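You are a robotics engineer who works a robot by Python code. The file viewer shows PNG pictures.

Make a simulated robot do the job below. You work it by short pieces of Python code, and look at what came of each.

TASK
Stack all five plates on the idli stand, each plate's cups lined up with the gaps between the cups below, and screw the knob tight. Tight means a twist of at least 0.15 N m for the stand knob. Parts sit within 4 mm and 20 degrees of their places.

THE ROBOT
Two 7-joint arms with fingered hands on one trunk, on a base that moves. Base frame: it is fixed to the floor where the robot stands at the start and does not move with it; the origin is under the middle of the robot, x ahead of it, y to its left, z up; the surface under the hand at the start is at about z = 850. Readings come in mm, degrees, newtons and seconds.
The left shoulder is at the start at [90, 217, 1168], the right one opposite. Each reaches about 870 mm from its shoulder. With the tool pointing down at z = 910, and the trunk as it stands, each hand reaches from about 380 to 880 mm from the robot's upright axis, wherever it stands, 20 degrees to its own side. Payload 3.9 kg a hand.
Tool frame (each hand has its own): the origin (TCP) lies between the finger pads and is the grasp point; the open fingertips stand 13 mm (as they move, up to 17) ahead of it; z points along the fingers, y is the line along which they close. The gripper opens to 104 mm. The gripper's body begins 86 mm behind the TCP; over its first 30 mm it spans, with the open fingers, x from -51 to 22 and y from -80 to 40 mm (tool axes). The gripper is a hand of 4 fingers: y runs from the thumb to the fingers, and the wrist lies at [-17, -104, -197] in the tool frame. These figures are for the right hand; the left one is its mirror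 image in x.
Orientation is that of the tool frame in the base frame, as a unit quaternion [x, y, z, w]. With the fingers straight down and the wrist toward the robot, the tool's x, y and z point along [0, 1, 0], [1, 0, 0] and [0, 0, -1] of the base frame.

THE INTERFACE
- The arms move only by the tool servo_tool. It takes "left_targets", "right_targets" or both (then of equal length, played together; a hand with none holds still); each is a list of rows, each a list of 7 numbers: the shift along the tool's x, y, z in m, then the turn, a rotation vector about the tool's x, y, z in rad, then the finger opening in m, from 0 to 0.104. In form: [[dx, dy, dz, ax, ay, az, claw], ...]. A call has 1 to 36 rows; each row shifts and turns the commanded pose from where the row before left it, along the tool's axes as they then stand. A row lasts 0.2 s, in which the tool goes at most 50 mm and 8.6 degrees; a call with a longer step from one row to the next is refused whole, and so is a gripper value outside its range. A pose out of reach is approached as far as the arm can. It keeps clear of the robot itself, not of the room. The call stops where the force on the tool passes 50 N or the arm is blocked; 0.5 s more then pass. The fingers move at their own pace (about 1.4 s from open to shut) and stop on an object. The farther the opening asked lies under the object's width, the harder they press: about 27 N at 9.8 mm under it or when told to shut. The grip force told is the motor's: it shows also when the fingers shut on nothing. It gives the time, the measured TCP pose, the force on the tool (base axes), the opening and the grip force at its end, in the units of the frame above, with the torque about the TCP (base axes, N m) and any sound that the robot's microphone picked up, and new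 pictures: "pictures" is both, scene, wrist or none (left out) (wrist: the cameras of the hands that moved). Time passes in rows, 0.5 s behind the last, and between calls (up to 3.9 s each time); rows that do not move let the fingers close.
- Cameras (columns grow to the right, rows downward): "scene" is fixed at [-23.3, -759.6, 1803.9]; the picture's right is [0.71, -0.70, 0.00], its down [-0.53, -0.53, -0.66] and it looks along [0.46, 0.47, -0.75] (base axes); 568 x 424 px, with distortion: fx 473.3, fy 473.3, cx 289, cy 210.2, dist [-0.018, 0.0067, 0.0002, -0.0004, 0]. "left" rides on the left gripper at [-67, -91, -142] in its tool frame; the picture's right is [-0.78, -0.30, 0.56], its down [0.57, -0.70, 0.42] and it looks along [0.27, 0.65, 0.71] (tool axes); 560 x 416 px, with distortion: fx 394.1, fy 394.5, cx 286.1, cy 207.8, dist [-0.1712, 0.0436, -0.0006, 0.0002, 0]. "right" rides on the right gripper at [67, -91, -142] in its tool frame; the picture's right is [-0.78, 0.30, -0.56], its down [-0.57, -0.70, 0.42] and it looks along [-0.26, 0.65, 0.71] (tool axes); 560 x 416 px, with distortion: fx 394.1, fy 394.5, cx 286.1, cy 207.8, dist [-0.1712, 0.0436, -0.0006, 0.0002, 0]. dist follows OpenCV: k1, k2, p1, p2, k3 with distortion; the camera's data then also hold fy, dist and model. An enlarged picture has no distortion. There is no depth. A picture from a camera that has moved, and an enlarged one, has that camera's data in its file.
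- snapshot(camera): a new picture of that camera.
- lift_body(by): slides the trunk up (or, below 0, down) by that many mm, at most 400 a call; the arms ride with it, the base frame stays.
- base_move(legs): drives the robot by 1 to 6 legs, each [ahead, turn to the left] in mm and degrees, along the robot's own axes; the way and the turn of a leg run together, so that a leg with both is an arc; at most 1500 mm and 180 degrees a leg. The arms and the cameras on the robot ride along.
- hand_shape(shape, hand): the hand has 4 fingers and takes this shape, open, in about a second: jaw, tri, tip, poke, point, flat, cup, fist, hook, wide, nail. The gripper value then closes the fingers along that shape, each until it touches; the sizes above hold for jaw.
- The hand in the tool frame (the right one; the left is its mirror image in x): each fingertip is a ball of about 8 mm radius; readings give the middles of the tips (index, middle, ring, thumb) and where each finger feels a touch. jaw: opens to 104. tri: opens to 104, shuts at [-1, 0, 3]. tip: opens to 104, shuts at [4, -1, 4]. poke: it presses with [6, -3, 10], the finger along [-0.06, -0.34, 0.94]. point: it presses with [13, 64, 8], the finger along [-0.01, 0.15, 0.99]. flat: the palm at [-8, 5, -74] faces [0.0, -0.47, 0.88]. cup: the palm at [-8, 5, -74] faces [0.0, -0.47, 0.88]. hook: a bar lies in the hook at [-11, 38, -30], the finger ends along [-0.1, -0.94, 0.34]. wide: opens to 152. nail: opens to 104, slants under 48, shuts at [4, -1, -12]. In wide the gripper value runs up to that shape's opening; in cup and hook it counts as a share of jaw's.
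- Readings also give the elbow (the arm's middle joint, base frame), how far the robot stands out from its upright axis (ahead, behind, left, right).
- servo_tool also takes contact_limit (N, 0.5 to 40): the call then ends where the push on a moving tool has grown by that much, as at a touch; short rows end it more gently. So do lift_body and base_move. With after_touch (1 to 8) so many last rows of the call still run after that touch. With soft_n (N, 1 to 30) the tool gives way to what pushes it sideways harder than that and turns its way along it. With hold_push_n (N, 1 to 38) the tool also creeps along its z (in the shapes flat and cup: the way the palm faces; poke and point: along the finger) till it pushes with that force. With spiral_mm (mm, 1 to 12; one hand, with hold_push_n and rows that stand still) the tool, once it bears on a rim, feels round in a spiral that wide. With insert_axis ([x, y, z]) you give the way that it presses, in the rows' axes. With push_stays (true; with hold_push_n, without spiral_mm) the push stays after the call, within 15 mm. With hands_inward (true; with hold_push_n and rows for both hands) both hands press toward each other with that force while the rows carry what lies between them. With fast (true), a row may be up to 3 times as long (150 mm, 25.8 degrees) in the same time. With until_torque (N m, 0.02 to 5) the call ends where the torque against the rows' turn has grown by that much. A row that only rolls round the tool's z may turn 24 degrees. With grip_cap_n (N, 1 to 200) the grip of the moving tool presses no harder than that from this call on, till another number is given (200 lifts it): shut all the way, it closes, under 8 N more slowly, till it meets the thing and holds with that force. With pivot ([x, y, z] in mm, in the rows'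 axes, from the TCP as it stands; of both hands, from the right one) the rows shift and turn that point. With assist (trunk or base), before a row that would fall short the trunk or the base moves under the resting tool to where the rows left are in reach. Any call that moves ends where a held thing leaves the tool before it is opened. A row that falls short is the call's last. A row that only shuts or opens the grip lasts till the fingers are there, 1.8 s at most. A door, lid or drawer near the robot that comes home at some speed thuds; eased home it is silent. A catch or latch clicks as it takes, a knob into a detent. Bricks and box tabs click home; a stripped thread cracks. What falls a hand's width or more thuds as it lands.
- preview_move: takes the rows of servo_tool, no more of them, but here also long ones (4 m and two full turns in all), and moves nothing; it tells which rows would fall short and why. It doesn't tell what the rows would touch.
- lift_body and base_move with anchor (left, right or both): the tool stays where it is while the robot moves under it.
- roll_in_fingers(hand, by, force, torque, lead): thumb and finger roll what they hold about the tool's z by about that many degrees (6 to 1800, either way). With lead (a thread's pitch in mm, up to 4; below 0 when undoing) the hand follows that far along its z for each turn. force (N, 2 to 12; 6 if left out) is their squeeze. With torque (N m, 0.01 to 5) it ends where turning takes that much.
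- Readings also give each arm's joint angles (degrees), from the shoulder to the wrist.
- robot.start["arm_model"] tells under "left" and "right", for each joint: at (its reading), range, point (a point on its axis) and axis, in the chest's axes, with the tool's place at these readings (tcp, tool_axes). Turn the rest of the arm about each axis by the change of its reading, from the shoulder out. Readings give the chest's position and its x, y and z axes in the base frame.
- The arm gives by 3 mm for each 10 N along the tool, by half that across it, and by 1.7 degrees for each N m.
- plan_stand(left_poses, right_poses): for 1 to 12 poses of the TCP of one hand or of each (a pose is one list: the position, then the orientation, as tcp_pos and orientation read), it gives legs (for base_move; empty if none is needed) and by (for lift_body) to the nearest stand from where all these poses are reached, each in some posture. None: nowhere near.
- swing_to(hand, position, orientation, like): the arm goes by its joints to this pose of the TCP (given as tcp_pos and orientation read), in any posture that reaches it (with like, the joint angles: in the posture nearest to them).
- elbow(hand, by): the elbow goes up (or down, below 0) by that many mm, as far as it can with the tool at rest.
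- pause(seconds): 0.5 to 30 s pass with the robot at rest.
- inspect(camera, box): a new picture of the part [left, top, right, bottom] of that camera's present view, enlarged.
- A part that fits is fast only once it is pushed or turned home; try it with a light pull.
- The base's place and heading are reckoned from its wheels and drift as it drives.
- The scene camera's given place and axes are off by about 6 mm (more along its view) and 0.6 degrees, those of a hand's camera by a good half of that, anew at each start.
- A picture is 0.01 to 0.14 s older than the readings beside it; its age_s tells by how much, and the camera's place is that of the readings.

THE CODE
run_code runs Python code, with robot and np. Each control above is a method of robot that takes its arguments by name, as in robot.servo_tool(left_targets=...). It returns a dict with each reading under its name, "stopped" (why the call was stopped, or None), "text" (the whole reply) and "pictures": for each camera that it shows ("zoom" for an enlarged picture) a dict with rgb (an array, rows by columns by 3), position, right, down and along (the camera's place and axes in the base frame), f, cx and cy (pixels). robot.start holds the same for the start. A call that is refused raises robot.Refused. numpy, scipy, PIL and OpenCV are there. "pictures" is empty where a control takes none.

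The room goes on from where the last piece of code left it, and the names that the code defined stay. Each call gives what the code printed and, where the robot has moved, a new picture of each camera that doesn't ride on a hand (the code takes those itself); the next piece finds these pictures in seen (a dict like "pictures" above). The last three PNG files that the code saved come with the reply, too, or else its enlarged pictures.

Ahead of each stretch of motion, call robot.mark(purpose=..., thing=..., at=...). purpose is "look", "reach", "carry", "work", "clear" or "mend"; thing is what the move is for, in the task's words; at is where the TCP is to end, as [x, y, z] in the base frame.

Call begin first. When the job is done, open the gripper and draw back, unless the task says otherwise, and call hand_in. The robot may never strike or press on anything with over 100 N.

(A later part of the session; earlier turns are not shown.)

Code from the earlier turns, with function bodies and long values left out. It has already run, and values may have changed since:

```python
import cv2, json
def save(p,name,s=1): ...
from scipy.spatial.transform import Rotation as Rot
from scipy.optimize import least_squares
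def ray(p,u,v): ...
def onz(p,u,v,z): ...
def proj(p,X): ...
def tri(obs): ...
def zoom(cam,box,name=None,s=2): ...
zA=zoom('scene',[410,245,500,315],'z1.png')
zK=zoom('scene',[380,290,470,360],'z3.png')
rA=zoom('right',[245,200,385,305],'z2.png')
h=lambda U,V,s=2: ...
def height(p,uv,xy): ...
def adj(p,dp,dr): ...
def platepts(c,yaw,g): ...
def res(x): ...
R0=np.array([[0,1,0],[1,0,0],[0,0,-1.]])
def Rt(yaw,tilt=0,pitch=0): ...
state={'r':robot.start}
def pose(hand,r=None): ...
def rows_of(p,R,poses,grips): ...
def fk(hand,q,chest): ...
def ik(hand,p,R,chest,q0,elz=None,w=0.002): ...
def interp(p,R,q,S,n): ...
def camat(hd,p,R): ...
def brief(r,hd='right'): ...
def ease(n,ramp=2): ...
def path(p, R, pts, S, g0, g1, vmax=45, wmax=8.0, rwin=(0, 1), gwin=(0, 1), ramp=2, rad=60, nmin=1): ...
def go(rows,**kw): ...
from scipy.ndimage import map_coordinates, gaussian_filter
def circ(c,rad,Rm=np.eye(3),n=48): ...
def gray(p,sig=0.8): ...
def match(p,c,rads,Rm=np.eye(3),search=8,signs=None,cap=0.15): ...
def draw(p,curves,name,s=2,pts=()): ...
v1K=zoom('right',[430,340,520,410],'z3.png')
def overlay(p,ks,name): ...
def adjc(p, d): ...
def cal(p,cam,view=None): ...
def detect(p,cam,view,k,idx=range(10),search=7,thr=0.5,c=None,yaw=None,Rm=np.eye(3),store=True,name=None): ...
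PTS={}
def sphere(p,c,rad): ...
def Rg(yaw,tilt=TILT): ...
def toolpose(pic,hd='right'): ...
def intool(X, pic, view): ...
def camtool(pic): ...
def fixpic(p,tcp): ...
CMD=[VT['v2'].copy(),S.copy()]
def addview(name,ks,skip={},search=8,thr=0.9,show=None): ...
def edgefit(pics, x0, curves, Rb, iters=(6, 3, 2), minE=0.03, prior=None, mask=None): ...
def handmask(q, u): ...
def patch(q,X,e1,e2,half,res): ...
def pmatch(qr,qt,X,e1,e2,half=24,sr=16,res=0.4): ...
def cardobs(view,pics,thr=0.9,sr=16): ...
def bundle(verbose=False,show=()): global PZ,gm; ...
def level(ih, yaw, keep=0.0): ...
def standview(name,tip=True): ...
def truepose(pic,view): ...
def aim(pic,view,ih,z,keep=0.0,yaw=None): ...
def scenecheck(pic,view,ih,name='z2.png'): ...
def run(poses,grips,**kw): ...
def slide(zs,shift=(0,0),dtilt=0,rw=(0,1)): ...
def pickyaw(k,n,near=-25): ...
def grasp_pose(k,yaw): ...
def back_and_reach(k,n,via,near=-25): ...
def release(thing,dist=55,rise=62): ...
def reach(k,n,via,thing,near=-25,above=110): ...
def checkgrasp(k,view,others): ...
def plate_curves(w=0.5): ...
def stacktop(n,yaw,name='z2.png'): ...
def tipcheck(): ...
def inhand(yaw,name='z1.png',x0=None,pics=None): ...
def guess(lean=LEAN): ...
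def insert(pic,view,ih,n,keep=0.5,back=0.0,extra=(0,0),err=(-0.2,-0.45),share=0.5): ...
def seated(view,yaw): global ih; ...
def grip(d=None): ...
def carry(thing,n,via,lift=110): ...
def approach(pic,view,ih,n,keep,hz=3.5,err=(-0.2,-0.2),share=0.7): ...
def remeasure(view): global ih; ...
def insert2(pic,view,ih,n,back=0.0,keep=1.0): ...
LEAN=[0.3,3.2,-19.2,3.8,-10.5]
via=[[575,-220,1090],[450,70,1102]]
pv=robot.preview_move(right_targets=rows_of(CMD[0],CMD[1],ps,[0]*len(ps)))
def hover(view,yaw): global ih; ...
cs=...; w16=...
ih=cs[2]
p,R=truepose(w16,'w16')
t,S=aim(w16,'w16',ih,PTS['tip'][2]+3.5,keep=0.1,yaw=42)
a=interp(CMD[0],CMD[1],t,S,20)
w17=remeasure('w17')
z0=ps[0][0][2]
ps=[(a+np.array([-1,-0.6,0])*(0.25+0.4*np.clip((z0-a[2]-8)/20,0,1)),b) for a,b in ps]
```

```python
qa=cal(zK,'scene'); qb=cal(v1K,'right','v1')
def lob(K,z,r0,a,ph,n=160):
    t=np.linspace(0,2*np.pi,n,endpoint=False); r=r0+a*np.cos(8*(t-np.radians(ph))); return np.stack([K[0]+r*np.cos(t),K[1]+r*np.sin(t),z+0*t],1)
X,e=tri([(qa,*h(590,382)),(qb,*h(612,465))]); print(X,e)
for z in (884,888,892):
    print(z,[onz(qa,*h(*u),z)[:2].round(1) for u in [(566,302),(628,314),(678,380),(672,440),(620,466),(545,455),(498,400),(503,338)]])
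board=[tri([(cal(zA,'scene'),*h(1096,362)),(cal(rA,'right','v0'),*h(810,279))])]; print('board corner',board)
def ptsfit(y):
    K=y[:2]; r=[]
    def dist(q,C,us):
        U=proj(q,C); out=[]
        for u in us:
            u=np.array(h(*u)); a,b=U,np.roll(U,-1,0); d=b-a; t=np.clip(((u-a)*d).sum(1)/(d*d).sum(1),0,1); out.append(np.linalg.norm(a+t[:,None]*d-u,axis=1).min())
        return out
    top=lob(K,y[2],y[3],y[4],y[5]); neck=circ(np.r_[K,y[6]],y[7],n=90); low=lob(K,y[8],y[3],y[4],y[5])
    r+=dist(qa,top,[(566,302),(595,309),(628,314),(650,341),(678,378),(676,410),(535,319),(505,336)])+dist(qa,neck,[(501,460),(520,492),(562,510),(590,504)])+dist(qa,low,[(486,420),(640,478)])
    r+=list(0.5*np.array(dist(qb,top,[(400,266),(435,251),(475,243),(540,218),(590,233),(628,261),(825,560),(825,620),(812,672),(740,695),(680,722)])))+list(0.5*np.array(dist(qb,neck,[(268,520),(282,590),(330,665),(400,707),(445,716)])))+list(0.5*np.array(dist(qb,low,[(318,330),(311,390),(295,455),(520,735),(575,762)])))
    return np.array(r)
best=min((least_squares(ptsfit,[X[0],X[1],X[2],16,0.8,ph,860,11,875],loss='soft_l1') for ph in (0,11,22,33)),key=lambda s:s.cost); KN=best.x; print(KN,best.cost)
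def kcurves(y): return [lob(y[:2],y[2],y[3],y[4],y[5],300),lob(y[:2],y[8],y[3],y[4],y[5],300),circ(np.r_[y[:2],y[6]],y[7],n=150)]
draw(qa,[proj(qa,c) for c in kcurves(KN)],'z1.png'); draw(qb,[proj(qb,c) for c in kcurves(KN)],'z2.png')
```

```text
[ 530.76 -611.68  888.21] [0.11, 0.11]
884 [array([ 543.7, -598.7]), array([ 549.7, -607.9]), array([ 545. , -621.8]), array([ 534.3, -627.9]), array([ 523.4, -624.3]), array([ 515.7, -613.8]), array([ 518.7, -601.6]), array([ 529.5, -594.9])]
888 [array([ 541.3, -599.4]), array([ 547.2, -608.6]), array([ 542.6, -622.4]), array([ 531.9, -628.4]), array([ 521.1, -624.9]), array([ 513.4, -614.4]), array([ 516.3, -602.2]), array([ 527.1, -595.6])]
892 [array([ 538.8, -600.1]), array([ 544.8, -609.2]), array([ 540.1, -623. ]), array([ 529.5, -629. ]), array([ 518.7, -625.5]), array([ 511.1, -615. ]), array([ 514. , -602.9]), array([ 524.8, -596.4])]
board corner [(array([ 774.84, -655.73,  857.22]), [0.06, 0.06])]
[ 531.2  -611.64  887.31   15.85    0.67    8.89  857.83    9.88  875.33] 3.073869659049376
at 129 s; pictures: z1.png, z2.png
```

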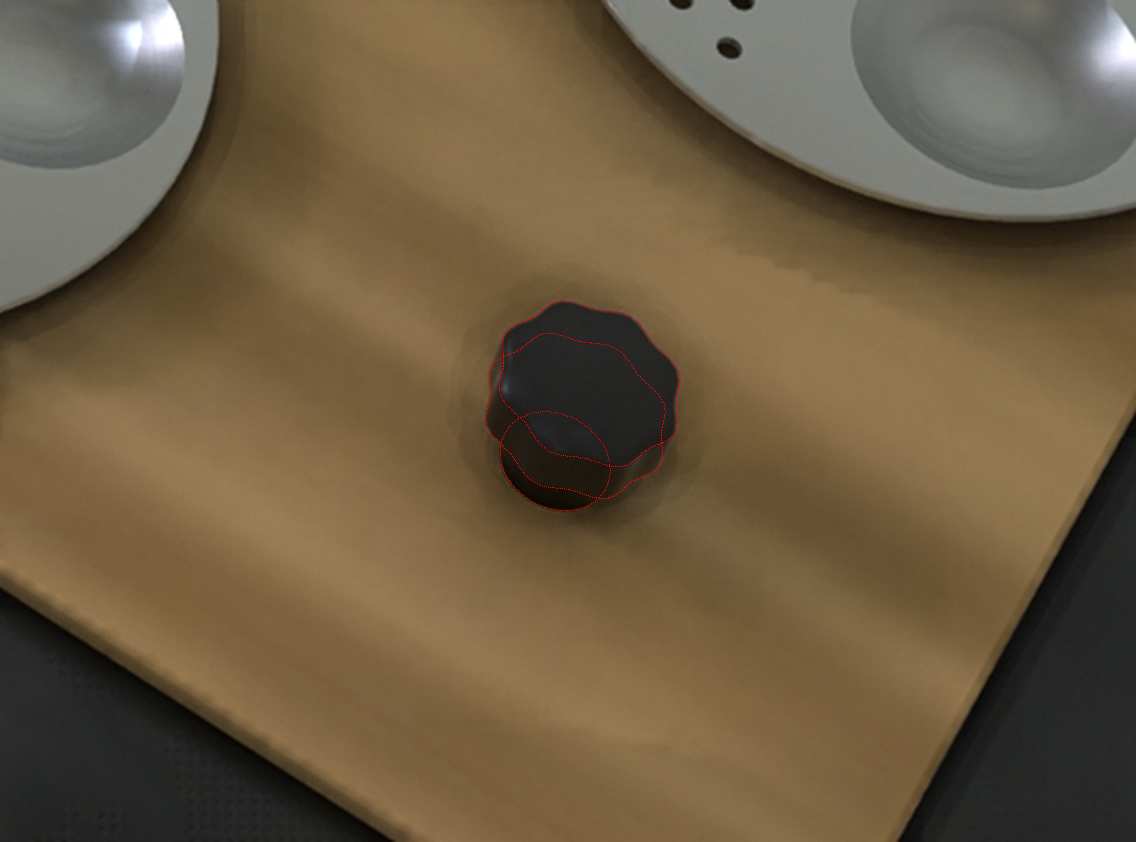

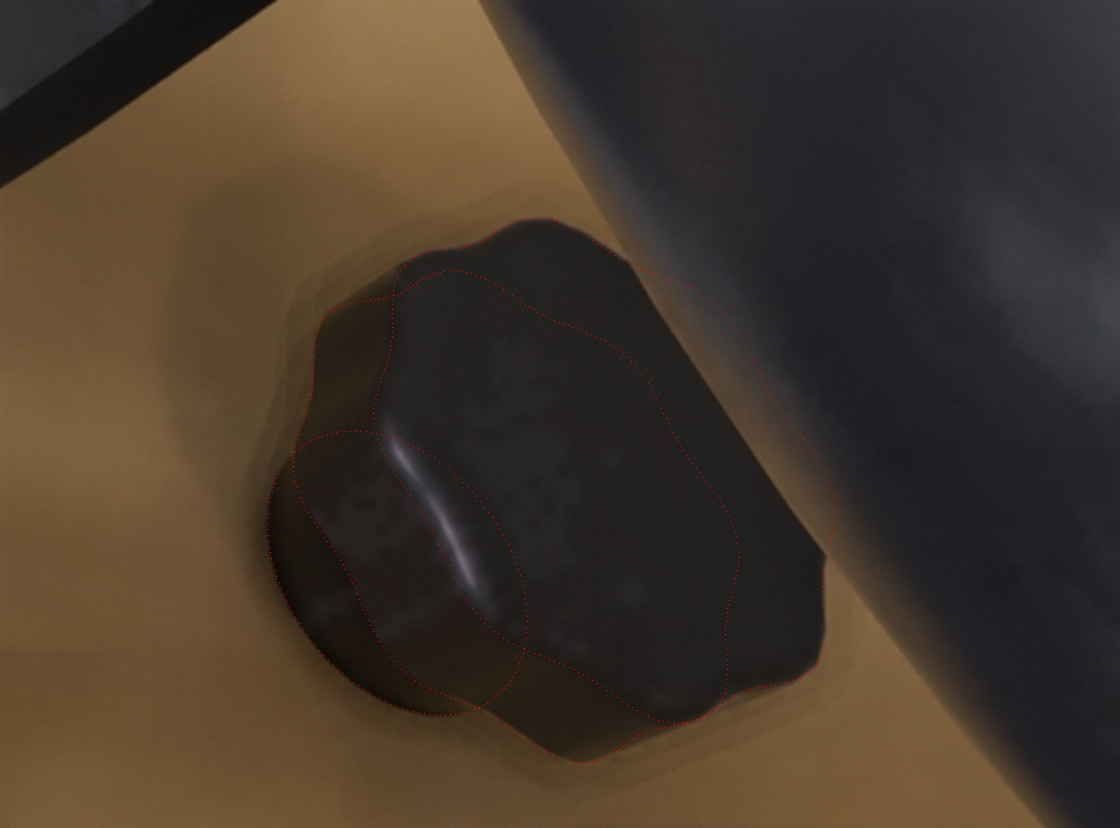

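```python
CMD[0]=CMD[0]+[-0.7,-0.9,0]
y_=CMD[1][:,1]; RIGHT=np.array([y_[1],-y_[0],0]); RIGHT/=np.linalg.norm(RIGHT)
GK=np.array([4.3,-0.7,3.6]); SK=Rt(-23.7,0); tK=np.array([KN[0],KN[1],880.7])-SK@GK
via=[[450,120,1095],[535,-170,1090]]; P1=CMD[0]+RIGHT*45+[0,0,55]
rows,ps=path(P1,CMD[1],via+[tK+[0,0,110],tK],SK,40,40,rwin=(0.05,0.85),rad=90,ramp=2); ps=[(P1,CMD[1])]+ps
pv=robot.preview_move(right_targets=rows_of(CMD[0],CMD[1],ps,[40]*len(ps))); print(len(ps),pv['text'])
if pv['text'].startswith('every row'):
    r=release('fifth plate',dist=45,rise=55)
    robot.mark(purpose='reach',thing='knob',at=[float(v) for v in tK])
    r=robot.hand_shape(shape='tip',hand='right'); state['r']=r
    rows,ps=path(CMD[0],CMD[1],via+[tK+[0,0,110],tK+[0,0,9]],SK,98,52,rwin=(0.05,0.85),gwin=(0,0.6),rad=90,ramp=2)
    gs=[x[6]*1000 for x in rows]+[52]*3; ps+=[(tK+[0,0,3],SK),(tK+[0,0,0.5],SK),(tK,SK)]
    r=run(ps,gs)
    k1=robot.snapshot(camera='right')['pictures']['right']; save(k1,'r.png',2); k1K=zoom('right',[200,215,380,365],'z1.png')
    x5=stacktop(4,43); k1S=zoom('scene',[380,290,470,360])
```

```text
26 every row is in reach
right fingertips at the last pose, as now bent (base frame): [[544.0, -613.0, 883.0], [539.0, -631.0, 885.0], [516.0, -642.0, 952.0], [519.0, -612.0, 885.0]]
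t 131.5 stop None tcp [ 346.2  252.8 1065.4] G [ 346.76  253.5  1061.24] F [0.6, -0.7, -0.5] M [0.0, 0.01, -0.01] w 39.9 gf 0.2 elbow [322.7, -209.5, 1189.9] q [55.2, 10.5, -81.3, 111.9, 18.6, -74.5, 86.6] chest z 1348.5
   tips [[9.3, 27.0, 4.0], [-11.2, 28.4, 3.8], [-30.2, -7.5, -54.3], [-0.1, -28.3, 2.9]] {"right joints allow a turn about the tool's z of": [50.0, -60.0]}
   cmd [ 346.57  254.98 1066.1 ] read-cmd [-0.37 -2.18 -0.7 ] rot [ 0.   -0.13  0.34]
t 138.9 stop None tcp [ 531.7 -617.1  889.2] G [ 531.97 -618.21  885.1 ] F [0.7, 0.1, -0.6] M [-0.03, -0.01, -0.01] w 51.9 gf 0.0 elbow [149.1, -490.5, 1277.5] q [20.4, 76.8, -58.6, 71.8, 50.8, -18.6, 53.5] chest z 1350.1
   tips [[9.4, 33.1, 4.4], [-11.2, -3.8, -46.6], [-30.2, -7.5, -54.3], [1.1, -34.9, 3.2]] {"right joints allow a turn about the tool's z of": [100.0, 0.0]}
   cmd [ 530.11 -615.86  884.3 ] read-cmd [ 1.59 -1.24  4.9 ] rot [-0.13  0.19  0.44]
stack top: centre [324.22 292.83 990.35] off axis [-0.8   0.01] tilt [-0.02  0.12] yaw 43.3 (coarse 43.5, score 4.4)
at 139 s; pictures: scene, r.png, z1.png, z2.png
```

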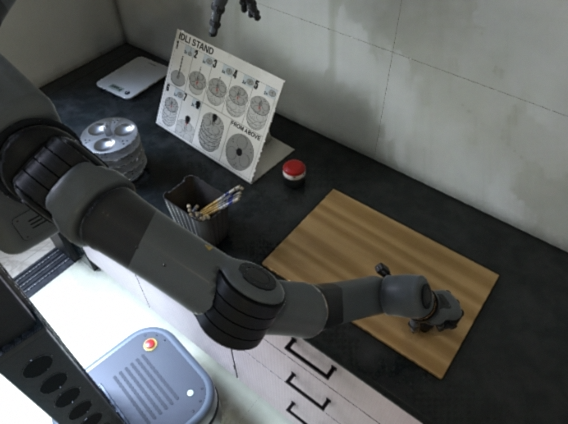

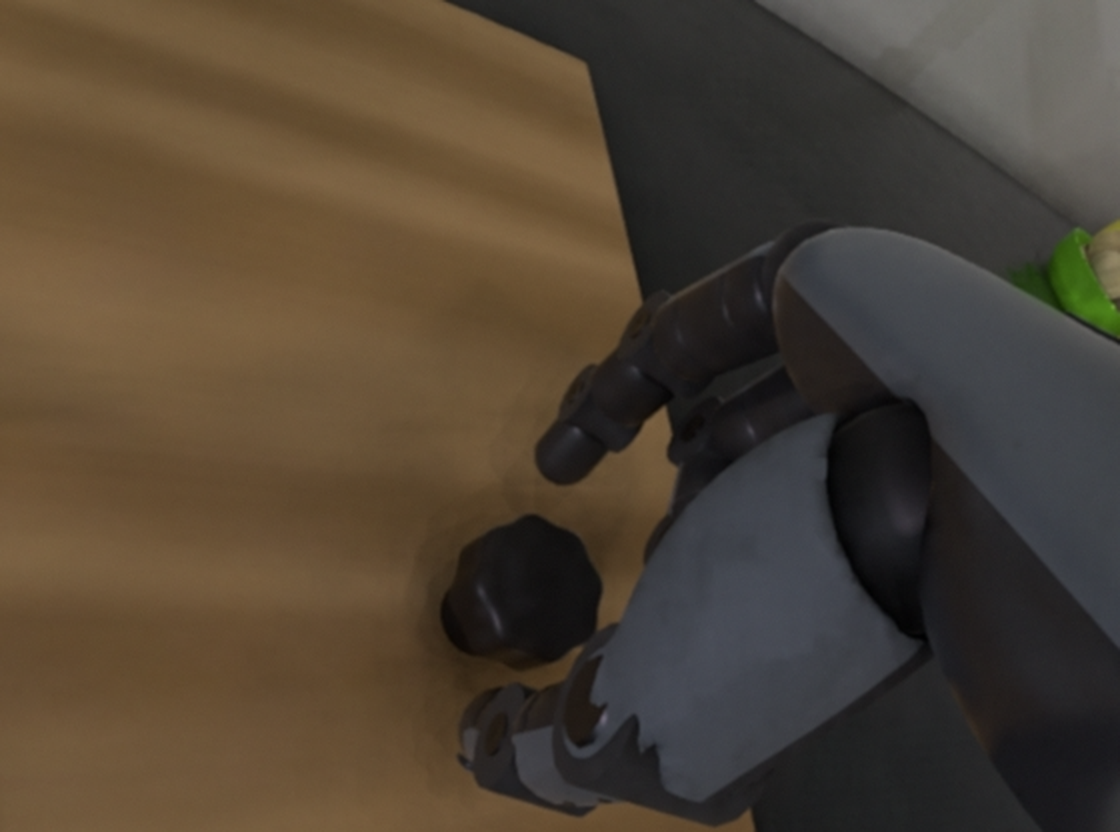

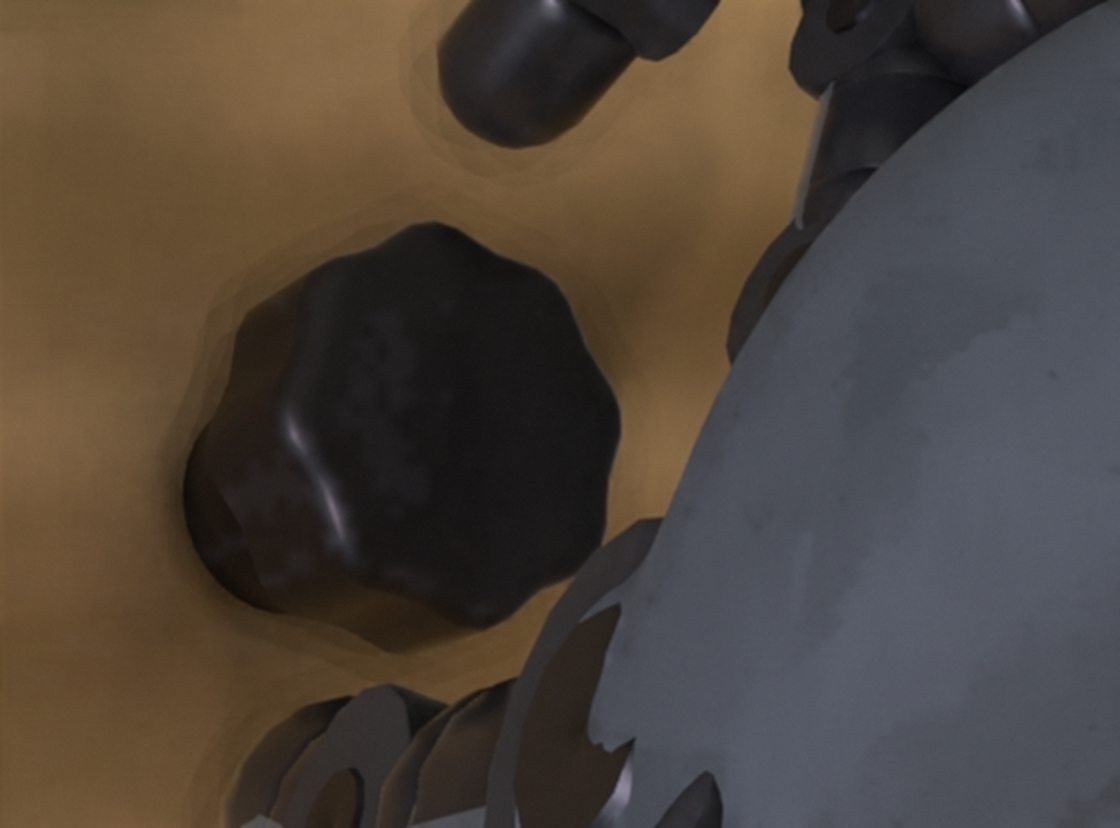

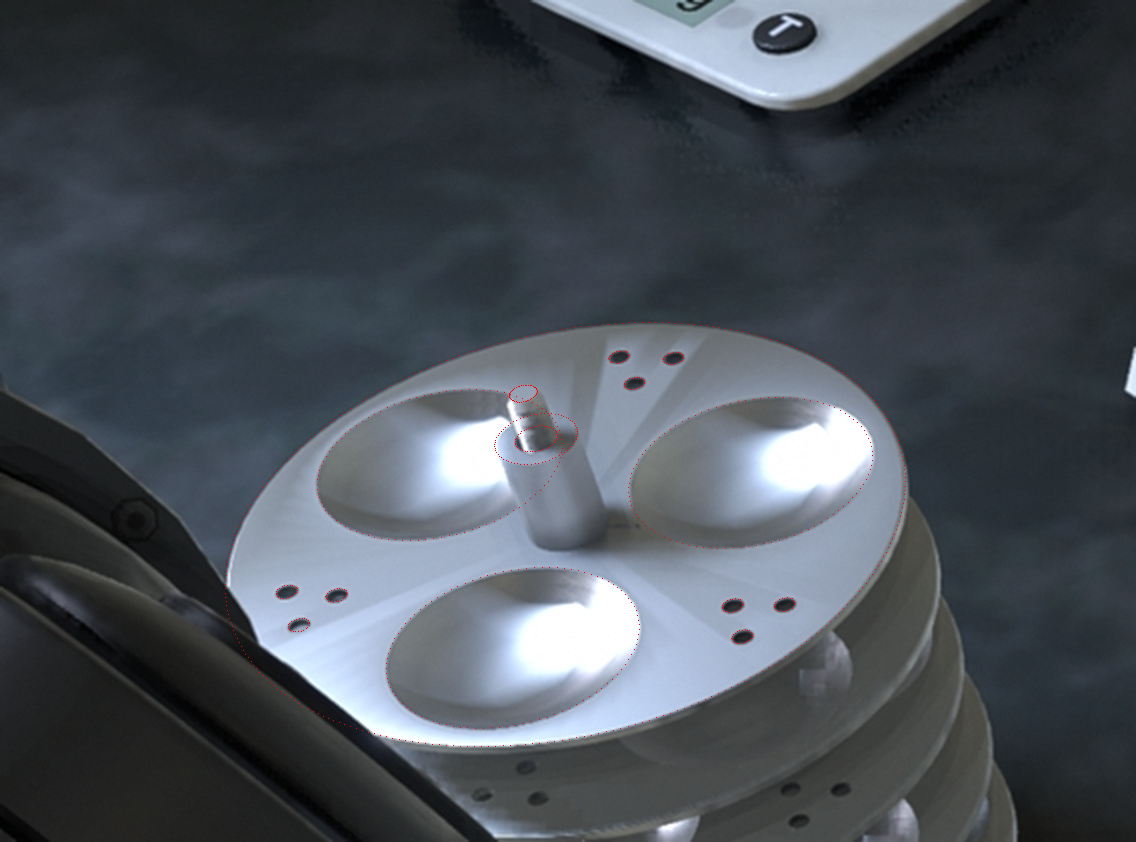

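```python
KH=KN[2]-KN[6]; KL=KN[8]-KN[6]
def kmodel():
    return lob((0,0),KH,KN[3],KN[4],0,192),lob((0,0),KL,KN[3],KN[4],0,192),circ(np.zeros(3),KN[7],n=96),circ(np.array([0,0,KL]),KN[7],n=96)
def knobfit(qs,x0,prior,iters=(14,8,4,2),name=None,minE=0.12):
    # x: bottom centre, rotation vector (deg), in the frame of the cameras qs (z up)
    top,low,nb,nt=kmodel(); x=np.array(x0,float); W=lambda y,P:y[:3]+P@Rot.from_rotvec(np.radians(y[3:])).as_matrix().T
    for sr in iters:
        M=[]
        for q in qs:
            H_,W_=q['rgb'].shape[:2]; s=3; m=np.zeros((H_*s,W_*s),np.uint8); U=[proj(q,W(x,P)) for P in (top,low,nb,nt)]; I=lambda u:np.round(((u+0.5)*s-0.5)*16).astype(np.int32)
            for a,b in((0,1),(2,3)):
                cv2.fillPoly(m,[I(U[a])],1,shift=4); cv2.fillPoly(m,[I(U[b])],1,shift=4); n=len(U[a])
                for i in range(n): cv2.fillConvexPoly(m,I(np.array([U[a][i],U[a][(i+1)%n],U[b][(i+1)%n],U[b][i]])),1,shift=4)
            g=gray(q)
            for P,u in zip((top,low,nb),U):
                t=np.roll(u,-1,0)-np.roll(u,1,0); nn=np.stack([t[:,1],-t[:,0]],1); nn/=np.linalg.norm(nn,axis=1)[:,None]
                if np.mean(np.sum(nn*(u-u.mean(0)),1))<0: nn=-nn
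                ok=(u[:,0]>sr+3)&(u[:,0]<W_-sr-4)&(u[:,1]>sr+3)&(u[:,1]<H_-sr-4); P,u,nn=P[ok],u[ok],nn[ok]
                o=np.round((u+nn*1.2+0.5)*s-0.5).astype(int); ok=m[o[:,1],o[:,0]]==0; P,u,nn=P[ok],u[ok],nn[ok]
                if not len(P): continue
                sv=np.arange(-sr-1,sr+1.01,0.25); pts=u[:,None]+nn[:,None]*sv[None,:,None]; v=map_coordinates(g,[pts[...,1],pts[...,0]],order=1); v=np.exp(v); e=(v[:,8:]-v[:,:-8]); i=e.argmax(1); s2=sv[4:-4]
                good=(e.max(1)/v.mean(1)>minE)&(i>0)&(i<len(s2)-1); M.append((q,P[good],(u+nn*s2[i][:,None])[good],nn[good]))
        f=lambda y:np.concatenate([np.sum((proj(q,W(y,P))-u)*nn,1) for q,P,u,nn in M if len(P)]+[(y-np.array(x0))/prior])
        so=least_squares(f,x,loss='cauchy',f_scale=max(1,sr/4)); x=so.x
    if name: draw(qs[0],[proj(qs[0],W(x,P)) for P in (top,low,nb)],name,pts=np.vstack([u[::3] for q,P,u,nn in M if q is qs[0]]))
    Rm=Rot.from_rotvec(np.radians(x[3:])).as_matrix(); print('knob bottom',x[:3],'lean',np.degrees(Rm[:2,2]),'yaw %.1f'%np.degrees(np.arctan2(Rm[1,0],Rm[0,0])),'n',len(so.fun),'med %.2f'%np.median(np.abs(so.fun)),'sd',np.sqrt(np.diag(np.linalg.inv(so.jac.T@so.jac)))*2)
    return x,Rm
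def levelcam(z):
    q=camtool(z); q['position']=R0@q['position']
    for k in('right','down','along'): q[k]=R0@q[k]
    return q
p,R=pose('right'); x0=np.r_[R0@R.T@(np.array([KN[0],KN[1],KN[6]])-p),0,0,KN[5]+23.7]; print(x0)
xk,Rk=knobfit([levelcam(k1K)],x0,np.array([3,3,3,0.02,0.02,5]),name='z1.png')
mid=xk[:3]+[0,0,22.9]; dK=CMD[1]@(R0.T@mid-GK); print('shift',dK, toolpose(k1)[0])
```

```text
[ -2.55   4.93 -31.36   0.     0.    32.59]
knob bottom [ -2.85   4.73 -30.42] lean [ 0.   -0.01] yaw 31.5 n 203 med 0.47 sd [0.17 0.14 0.29 0.05 0.04 0.61]
shift [-1.79  1.26 -3.92] [ 531.49 -617.15  889.18]
at 139 s; pictures: z1.png
```

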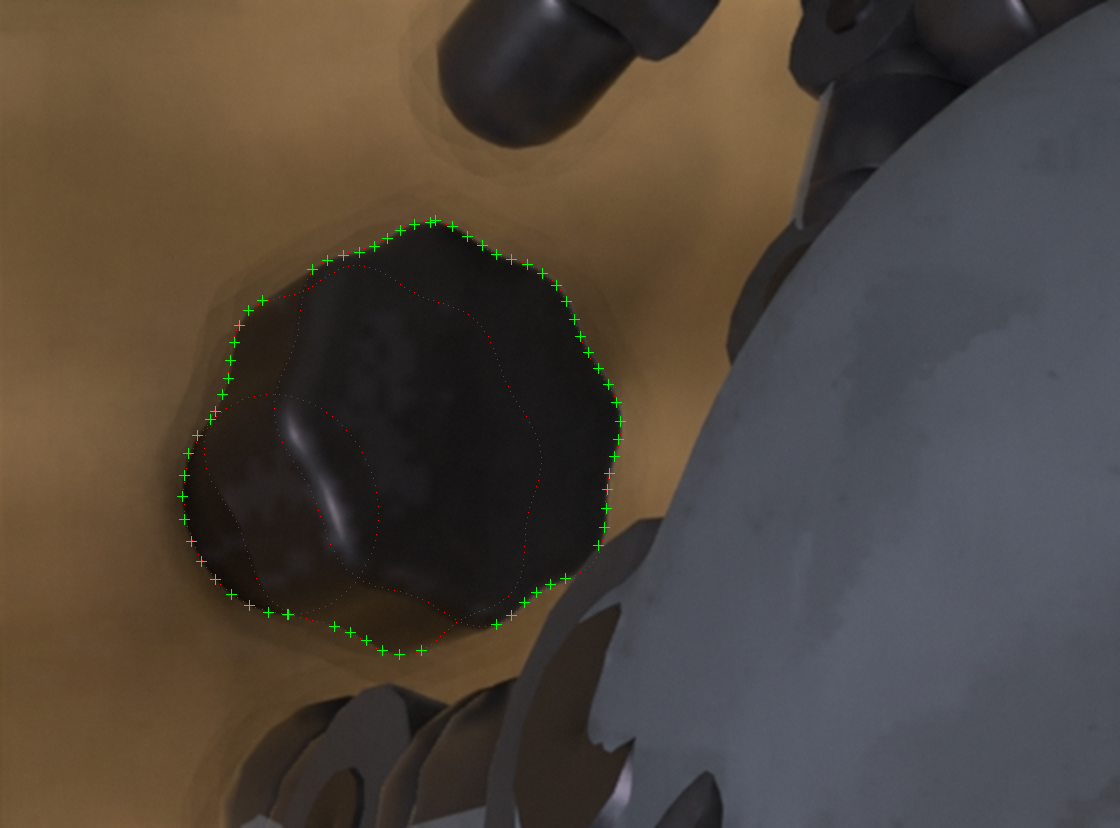

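```python
def rebase(pic):
    p,R=toolpose(pic); CMD[0]=(p+pose('right')[0])/2; CMD[1]=R
rebase(k1); e=CMD[0]+dK+[0,0,-0.3]
r=run([(CMD[0]+dK*0.7,CMD[1]),(e,CMD[1])]+[(e,CMD[1])]*3,[46,42,0,0,0],grip_cap_n=8)
k2=robot.snapshot(camera='right')['pictures']['right']; k2K=zoom('right',[200,215,380,365])
xk,Rk=knobfit([levelcam(k2K)],np.r_[R0@GK-[0,0,22.9],0,0,31.5],np.array([2,2,2,2,2,5]),name='z1.png')
```

```text
t 141.1 stop None tcp [ 530.1 -615.2  883.9] G [ 530.37 -616.32  879.8 ] F [0.0, 0.6, -0.1] M [0.03, 0.03, 0.03] w 28.7 gf 7.8 elbow [148.9, -493.3, 1269.3] q [19.8, 76.1, -58.3, 71.4, 49.6, -18.4, 54.2] chest z 1350.1
   tips [[9.2, 19.0, 4.0], [-10.9, -3.2, -50.9], [-30.1, -6.8, -58.9], [-0.9, -22.5, 1.7]] {'right_mean force': [-0.11, -0.13, 0.3], 'right_touch': [[7.2, 14.1, 3.5], None, None, [0.4, -15.9, 3.5]], "right joints allow a turn about the tool's z of": [100.0, 0.0]}
   cmd [ 529.8  -615.86  884.97] read-cmd [ 0.3   0.66 -1.07] rot [-0.09 -0.02  0.08]
knob bottom [ -1.14   3.08 -24.26] lean [ 0.76 -0.89] yaw 36.7 n 161 med 0.24 sd [0.18 0.15 0.3  0.4  0.42 0.72]
at 141 s; pictures: scene, z1.png
```

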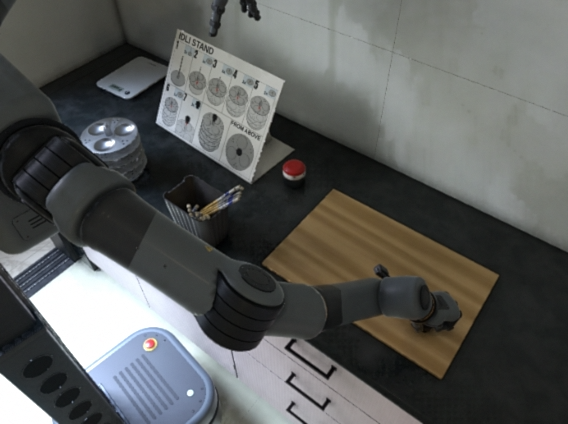

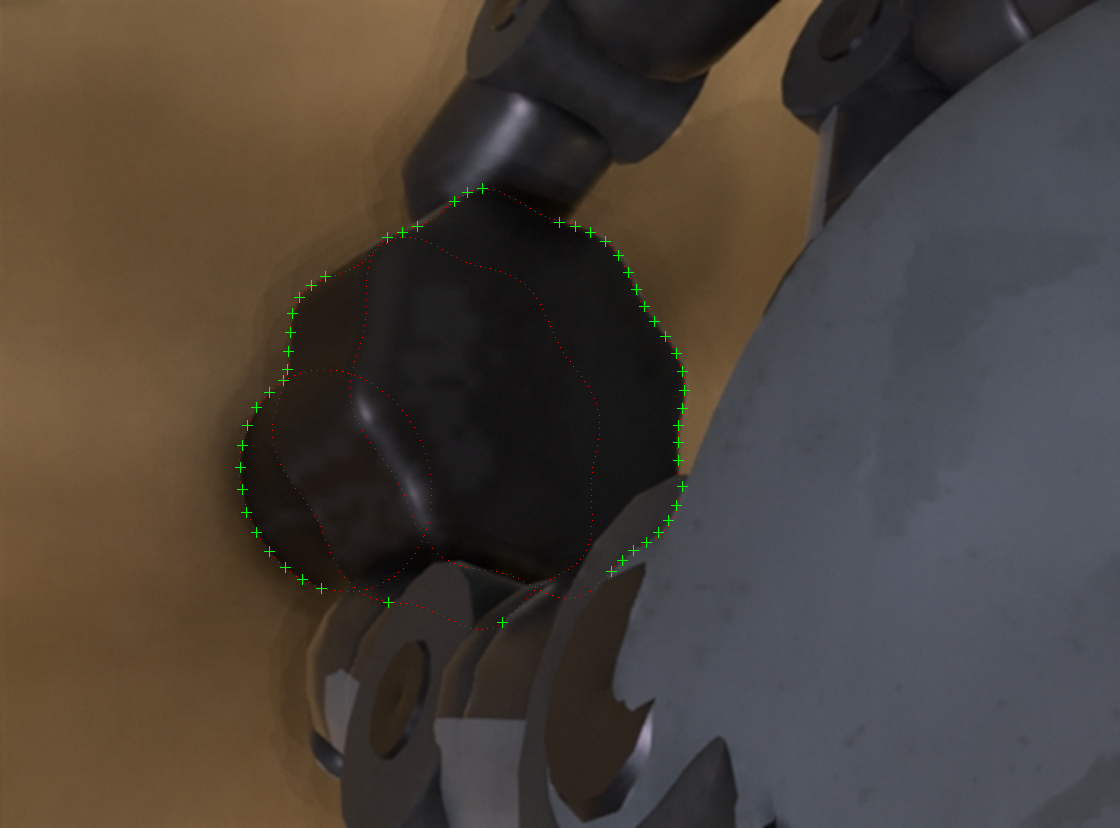

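```python
kb=R0.T@xk[:3]
def kcarry(yaw):
    S=Rt(yaw,0); t=np.r_[PTS['tip'][:2],PTS['tip'][2]+10]-S@kb
    rows,ps=path(CMD[0],CMD[1],[CMD[0]+[0,0,90],[545,-220,1085],[450,70,1100],t+[12,-45,28],t+[0,0,14]],S,0,0,rwin=(0.1,0.93),rad=90,ramp=3)
    return ps+[(t+[0,0,8],S),(t+[0,0,3],S),(t,S),(t,S)]
for yaw in (50,75,100):
    ps=kcarry(yaw); t,S=ps[-1]; c=t+S@kb-[0,0,12]
    ps2=ps[2::3]+[ps[-1]]+[(c-Rt(yaw-a,0)@kb,Rt(yaw-a,0)) for a in range(0,181,20)]
    print(yaw,len(ps),len(ps2)-10,robot.preview_move(right_targets=rows_of(CMD[0],CMD[1],ps2,[0]*len(ps2)))['text'].split('\n')[0])
    print('   ',robot.preview_move(right_targets=rows_of(CMD[0],CMD[1],ps,[0]*len(ps)))['text'].split('\n')[0])
```

```text
50 31 11 right hand would fall short: row 15, 16, 17, 18, 19, 20, 21 (row 15: the arm would meet the robot's body; short by 0.0 mm and 10.0 degrees; no clear posture reaches the last pose from here; it does with the tool turned by [30.0, 3.0, 0.0] degrees about the base axes; with assist the robot looks for a place from which the rows are in reach)
    every row is in reach
75 31 11 right hand would fall short: row 16, 17, 18, 19, 20, 21 (row 16: the arm would meet the robot's body; short by 0.0 mm and 5.0 degrees; no clear posture reaches the last pose from here; with assist the robot looks for a place from which the rows are in reach)
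    every row is in reach
100 31 11 right hand would fall short: row 18, 19, 20, 21 (row 18: the arm would meet the robot's body; short by 1.0 mm and 20.0 degrees; no clear posture reaches the last pose from here; it does with the tool turned by [30.0, 5.0, 0.0] degrees about the base axes; with assist the robot looks for a place from which the rows are in reach)
    every row is in reach
at 141 s; pictures: scene
```

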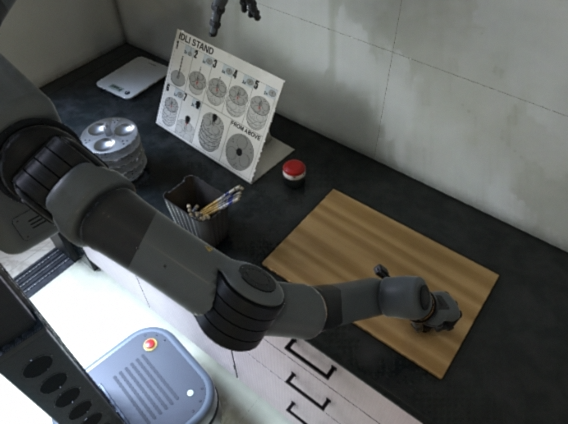

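```python
def kcarry(yaw,hz):
    S=Rt(yaw,0); t=np.r_[PTS['tip'][:2],PTS['tip'][2]+hz]-S@kb
    rows,ps=path(CMD[0],CMD[1],[CMD[0]+[0,0,90],[545,-220,1085],[450,70,1100],t+[12,-45,24],t+[0,0,10]],S,0,0,rwin=(0.1,0.93),rad=90,ramp=3)
    return ps+[(t+[0,0,5],S),(t+[0,0,1.5],S),(t,S),(t,S)]
ps=kcarry(100,19); robot.mark(purpose='carry',thing='knob',at=[float(v) for v in ps[-1][0]-[0,0,20]])
r=run(ps,[0]*len(ps))
k3=robot.snapshot(camera='right')['pictures']['right']; save(k3,'r.png',2); k3K=zoom('right',[170,215,380,385])
xk,Rk=knobfit([levelcam(k3K)],xk,np.array([2,2,2,3,3,5]),name='z1.png')
k3S=zoom('scene',[65,80,160,160],'z2.png')
```

```text
t 147.4 stop None tcp [ 332.   296.4 1068.9] G [ 332.78  297.25 1064.8 ] F [0.1, -0.9, 0.2] M [0.03, -0.01, 0.0] w 29.4 gf 3.5 elbow [353.6, -156.6, 1256.8] q [72.1, 4.8, -76.2, 96.3, 66.8, -55.2, 4.0] chest z 1347.7
   tips [[8.7, 19.9, 4.3], [-10.9, -2.8, -53.6], [-29.8, -5.1, -61.7], [0.9, -22.7, 1.8]] {'right_touch': [[5.8, 15.4, 4.0], None, None, [0.1, -16.2, 3.2]], "right joints allow a turn about the tool's z of": [80.0, -50.0]}
   cmd [ 327.85  294.48 1070.88] read-cmd [ 4.15  1.92 -1.98] rot [ 0.13 -0.22 -0.24]
knob bottom [ -1.75   3.81 -23.19] lean [-0.96  1.36] yaw 33.5 n 112 med 0.32 sd [0.28 0.23 0.61 0.68 0.75 1.13]
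at 147 s; pictures: scene, r.png, z1.png, z2.png
```

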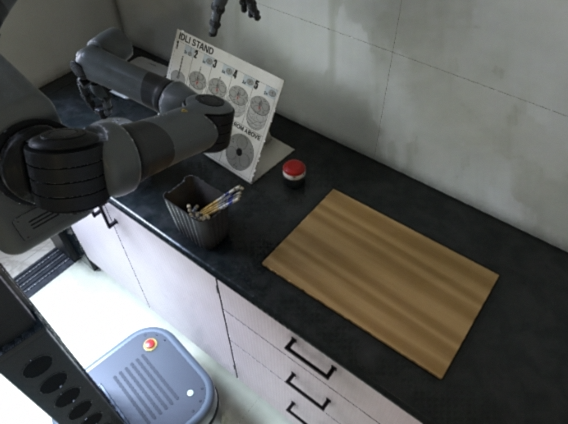

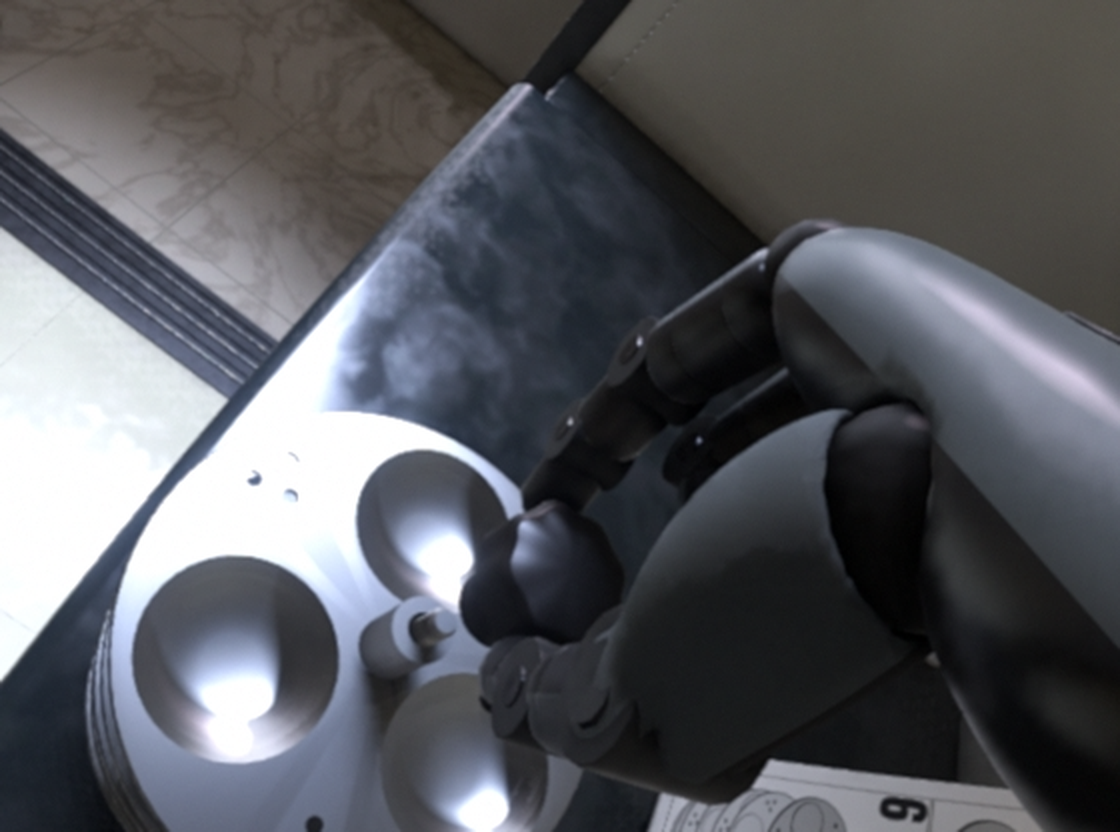

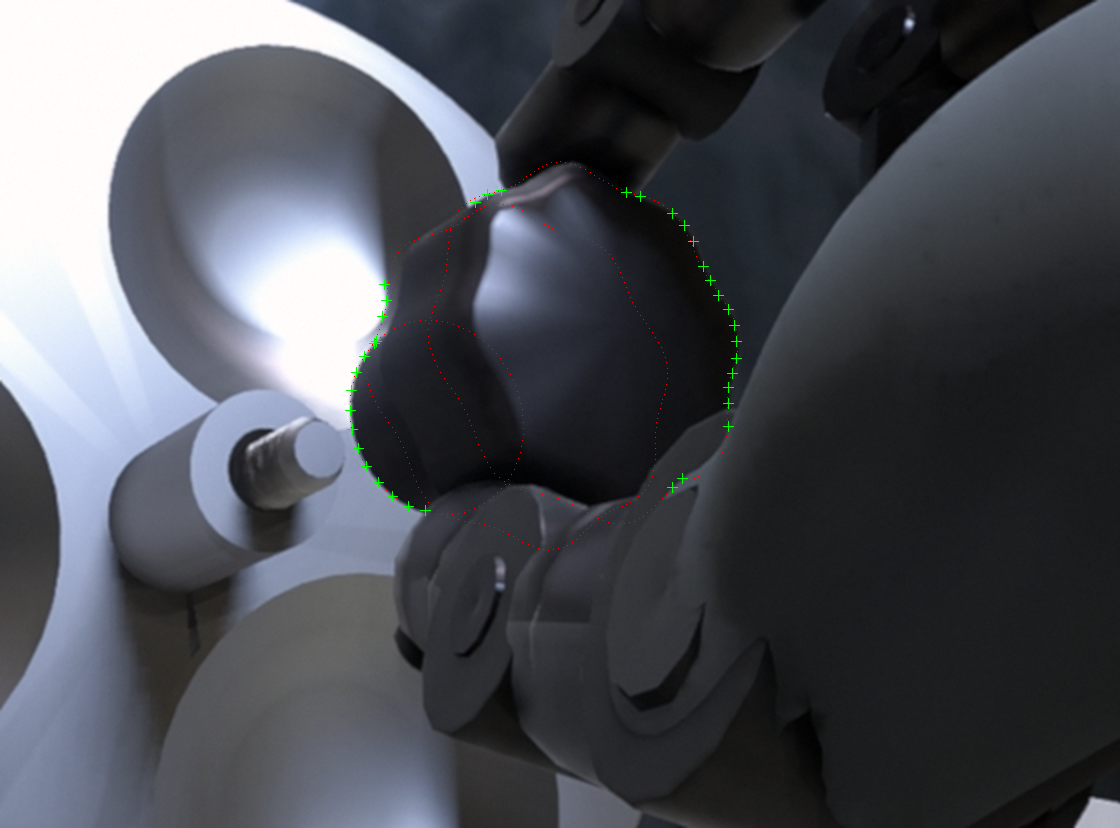

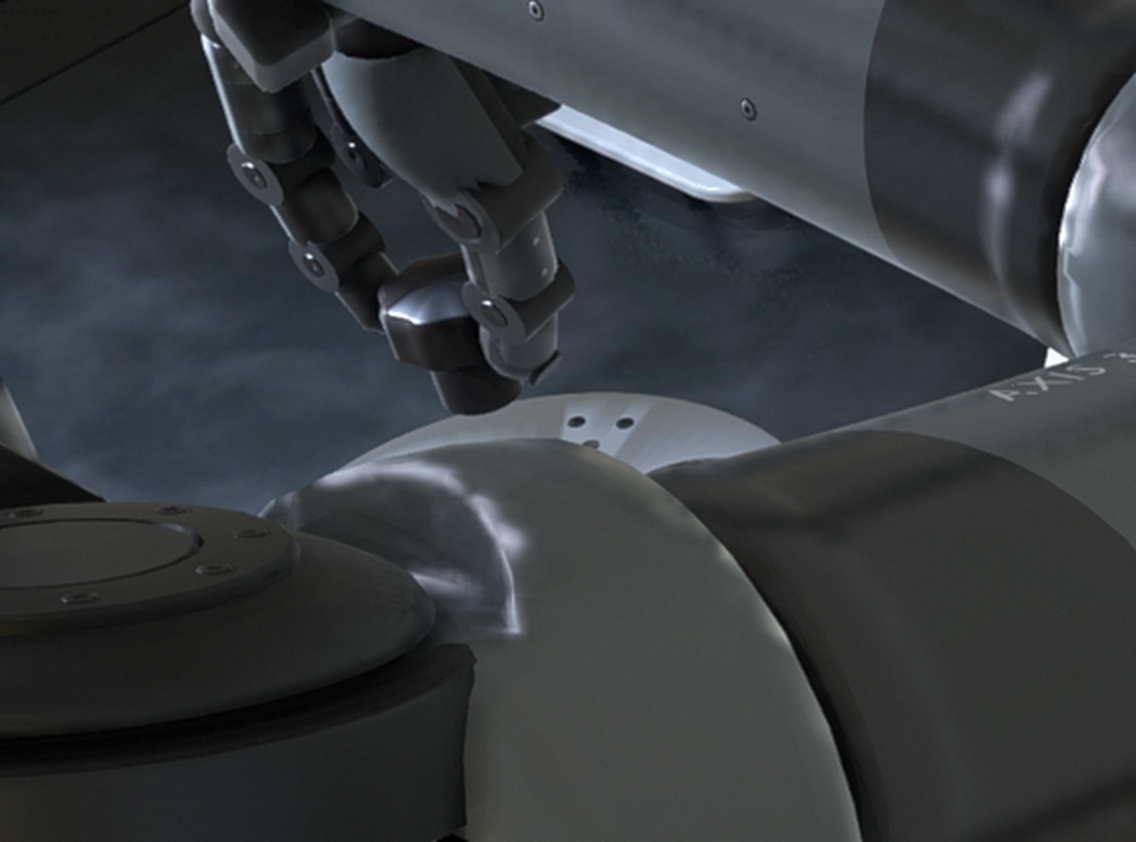

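```python
def stack_in_hand(full,yaw0=43.3,name='z2.png'):
    zs=[zoom('right',[50,195,330,416]),zoom('right',[165,280,245,345]),zoom('right',[55,215,200,390])]; qs=[levelcam(z) for z in zs]
    p,R=toolpose(full); L=R0@R.T; c=L@(np.array([324.3,292.8,990.1])-p); Rm=L@Rot.from_euler('z',yaw0,degrees=True).as_matrix()
    def mask(q,u):
        X=np.stack([(u[:,0]-q['cx'])/q['f'],(u[:,1]-q['cy'])/q['f']],1)*394+[286,208]; return ~((X[:,0]>226)&(X[:,1]>245)&(X[:,1]<385))&(X[:,0]<300)
    cur=[(c_,rad,n,0,w) for c_,rad,n,sg,w in plate_curves(0.7)]
    x,s,M,world=edgefit(qs[:1],np.r_[c,0,0,0],cur,Rm,iters=(14,9,5,3),mask=mask,prior=np.array([3,3,3,.2,.2,1]),minE=0.02)
    x,s,M,world=edgefit(qs,x,cur,Rm,iters=(4,2),mask=mask,prior=np.array([3,3,3,.1,.1,1]),minE=0.02)
    draw(qs[0],[proj(qs[0],world(x,circ(np.array(c_,float),rad,n=2*n))) for c_,rad,n,_,_ in cur],name)
    Rp=Rm@Rot.from_rotvec(np.radians(x[3:])).as_matrix(); print('plate',x,'expected',c,'n',len(s.fun),np.median(np.abs(s.fun))); return x[:3],Rp,L,qs
pc,Rp,L,qs=stack_in_hand(k3)
T0=pc+Rp@[0,0,37.5]; uv,sc,d,U=match(qs[1],T0,[3.0],Rp,search=22,signs=[0],cap=0.05); tipL=onz(qs[1],*uv,T0[2]); print('tip',tipL,'from plate axis',L.T@(tipL-T0),sc)
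draw(qs[1],[U],'z3.png')
# the tool's true pose from the rod's tip, then the knob in both cameras
Rtrue=toolpose(k3)[1]; ptrue=PTS['tip']-L.T@tipL; print('true tcp',ptrue,toolpose(k3)[0],CMD[0])
qS=cal(k3S,'scene'); qS['position']=L@(qS['position']-ptrue)
for k in('right','down','along'): qS[k]=L@qS[k]
xk2,Rk2=knobfit([qS,levelcam(k3K)],xk,np.array([2,2,2,3,3,5]),iters=(6,4,2),name='z1.png')
print('mouth - tip (base)',L.T@(xk[:3]-tipL),L.T@(xk2[:3]-tipL),'lean base',np.degrees((L.T@Rk2[:,2])[:2]))
```

```text
plate [ -3.64   9.26 -77.66  -0.08   0.09  -0.11] expected [ -3.27   9.99 -77.98] n 1008 0.26016279307635126
tip [ -3.87   8.31 -40.16] from plate axis [ 0.75 -0.2   0.  ] 0.9192199051609163
true tcp [ 332.33  297.97 1067.83] [ 333.15  297.59 1068.14] [ 327.85  294.48 1070.88]
knob bottom [ -1.37   3.53 -24.58] lean [ 1.51 -0.69] yaw 32.1 n 232 med 0.34 sd [0.2  0.15 0.27 0.57 0.61 1.17]
mouth - tip (base) [ 3.98  2.81 17.  ] [ 4.2   3.25 15.61] lean base [0.1  1.52]
at 147 s; pictures: z2.png, z3.png, z1.png
```

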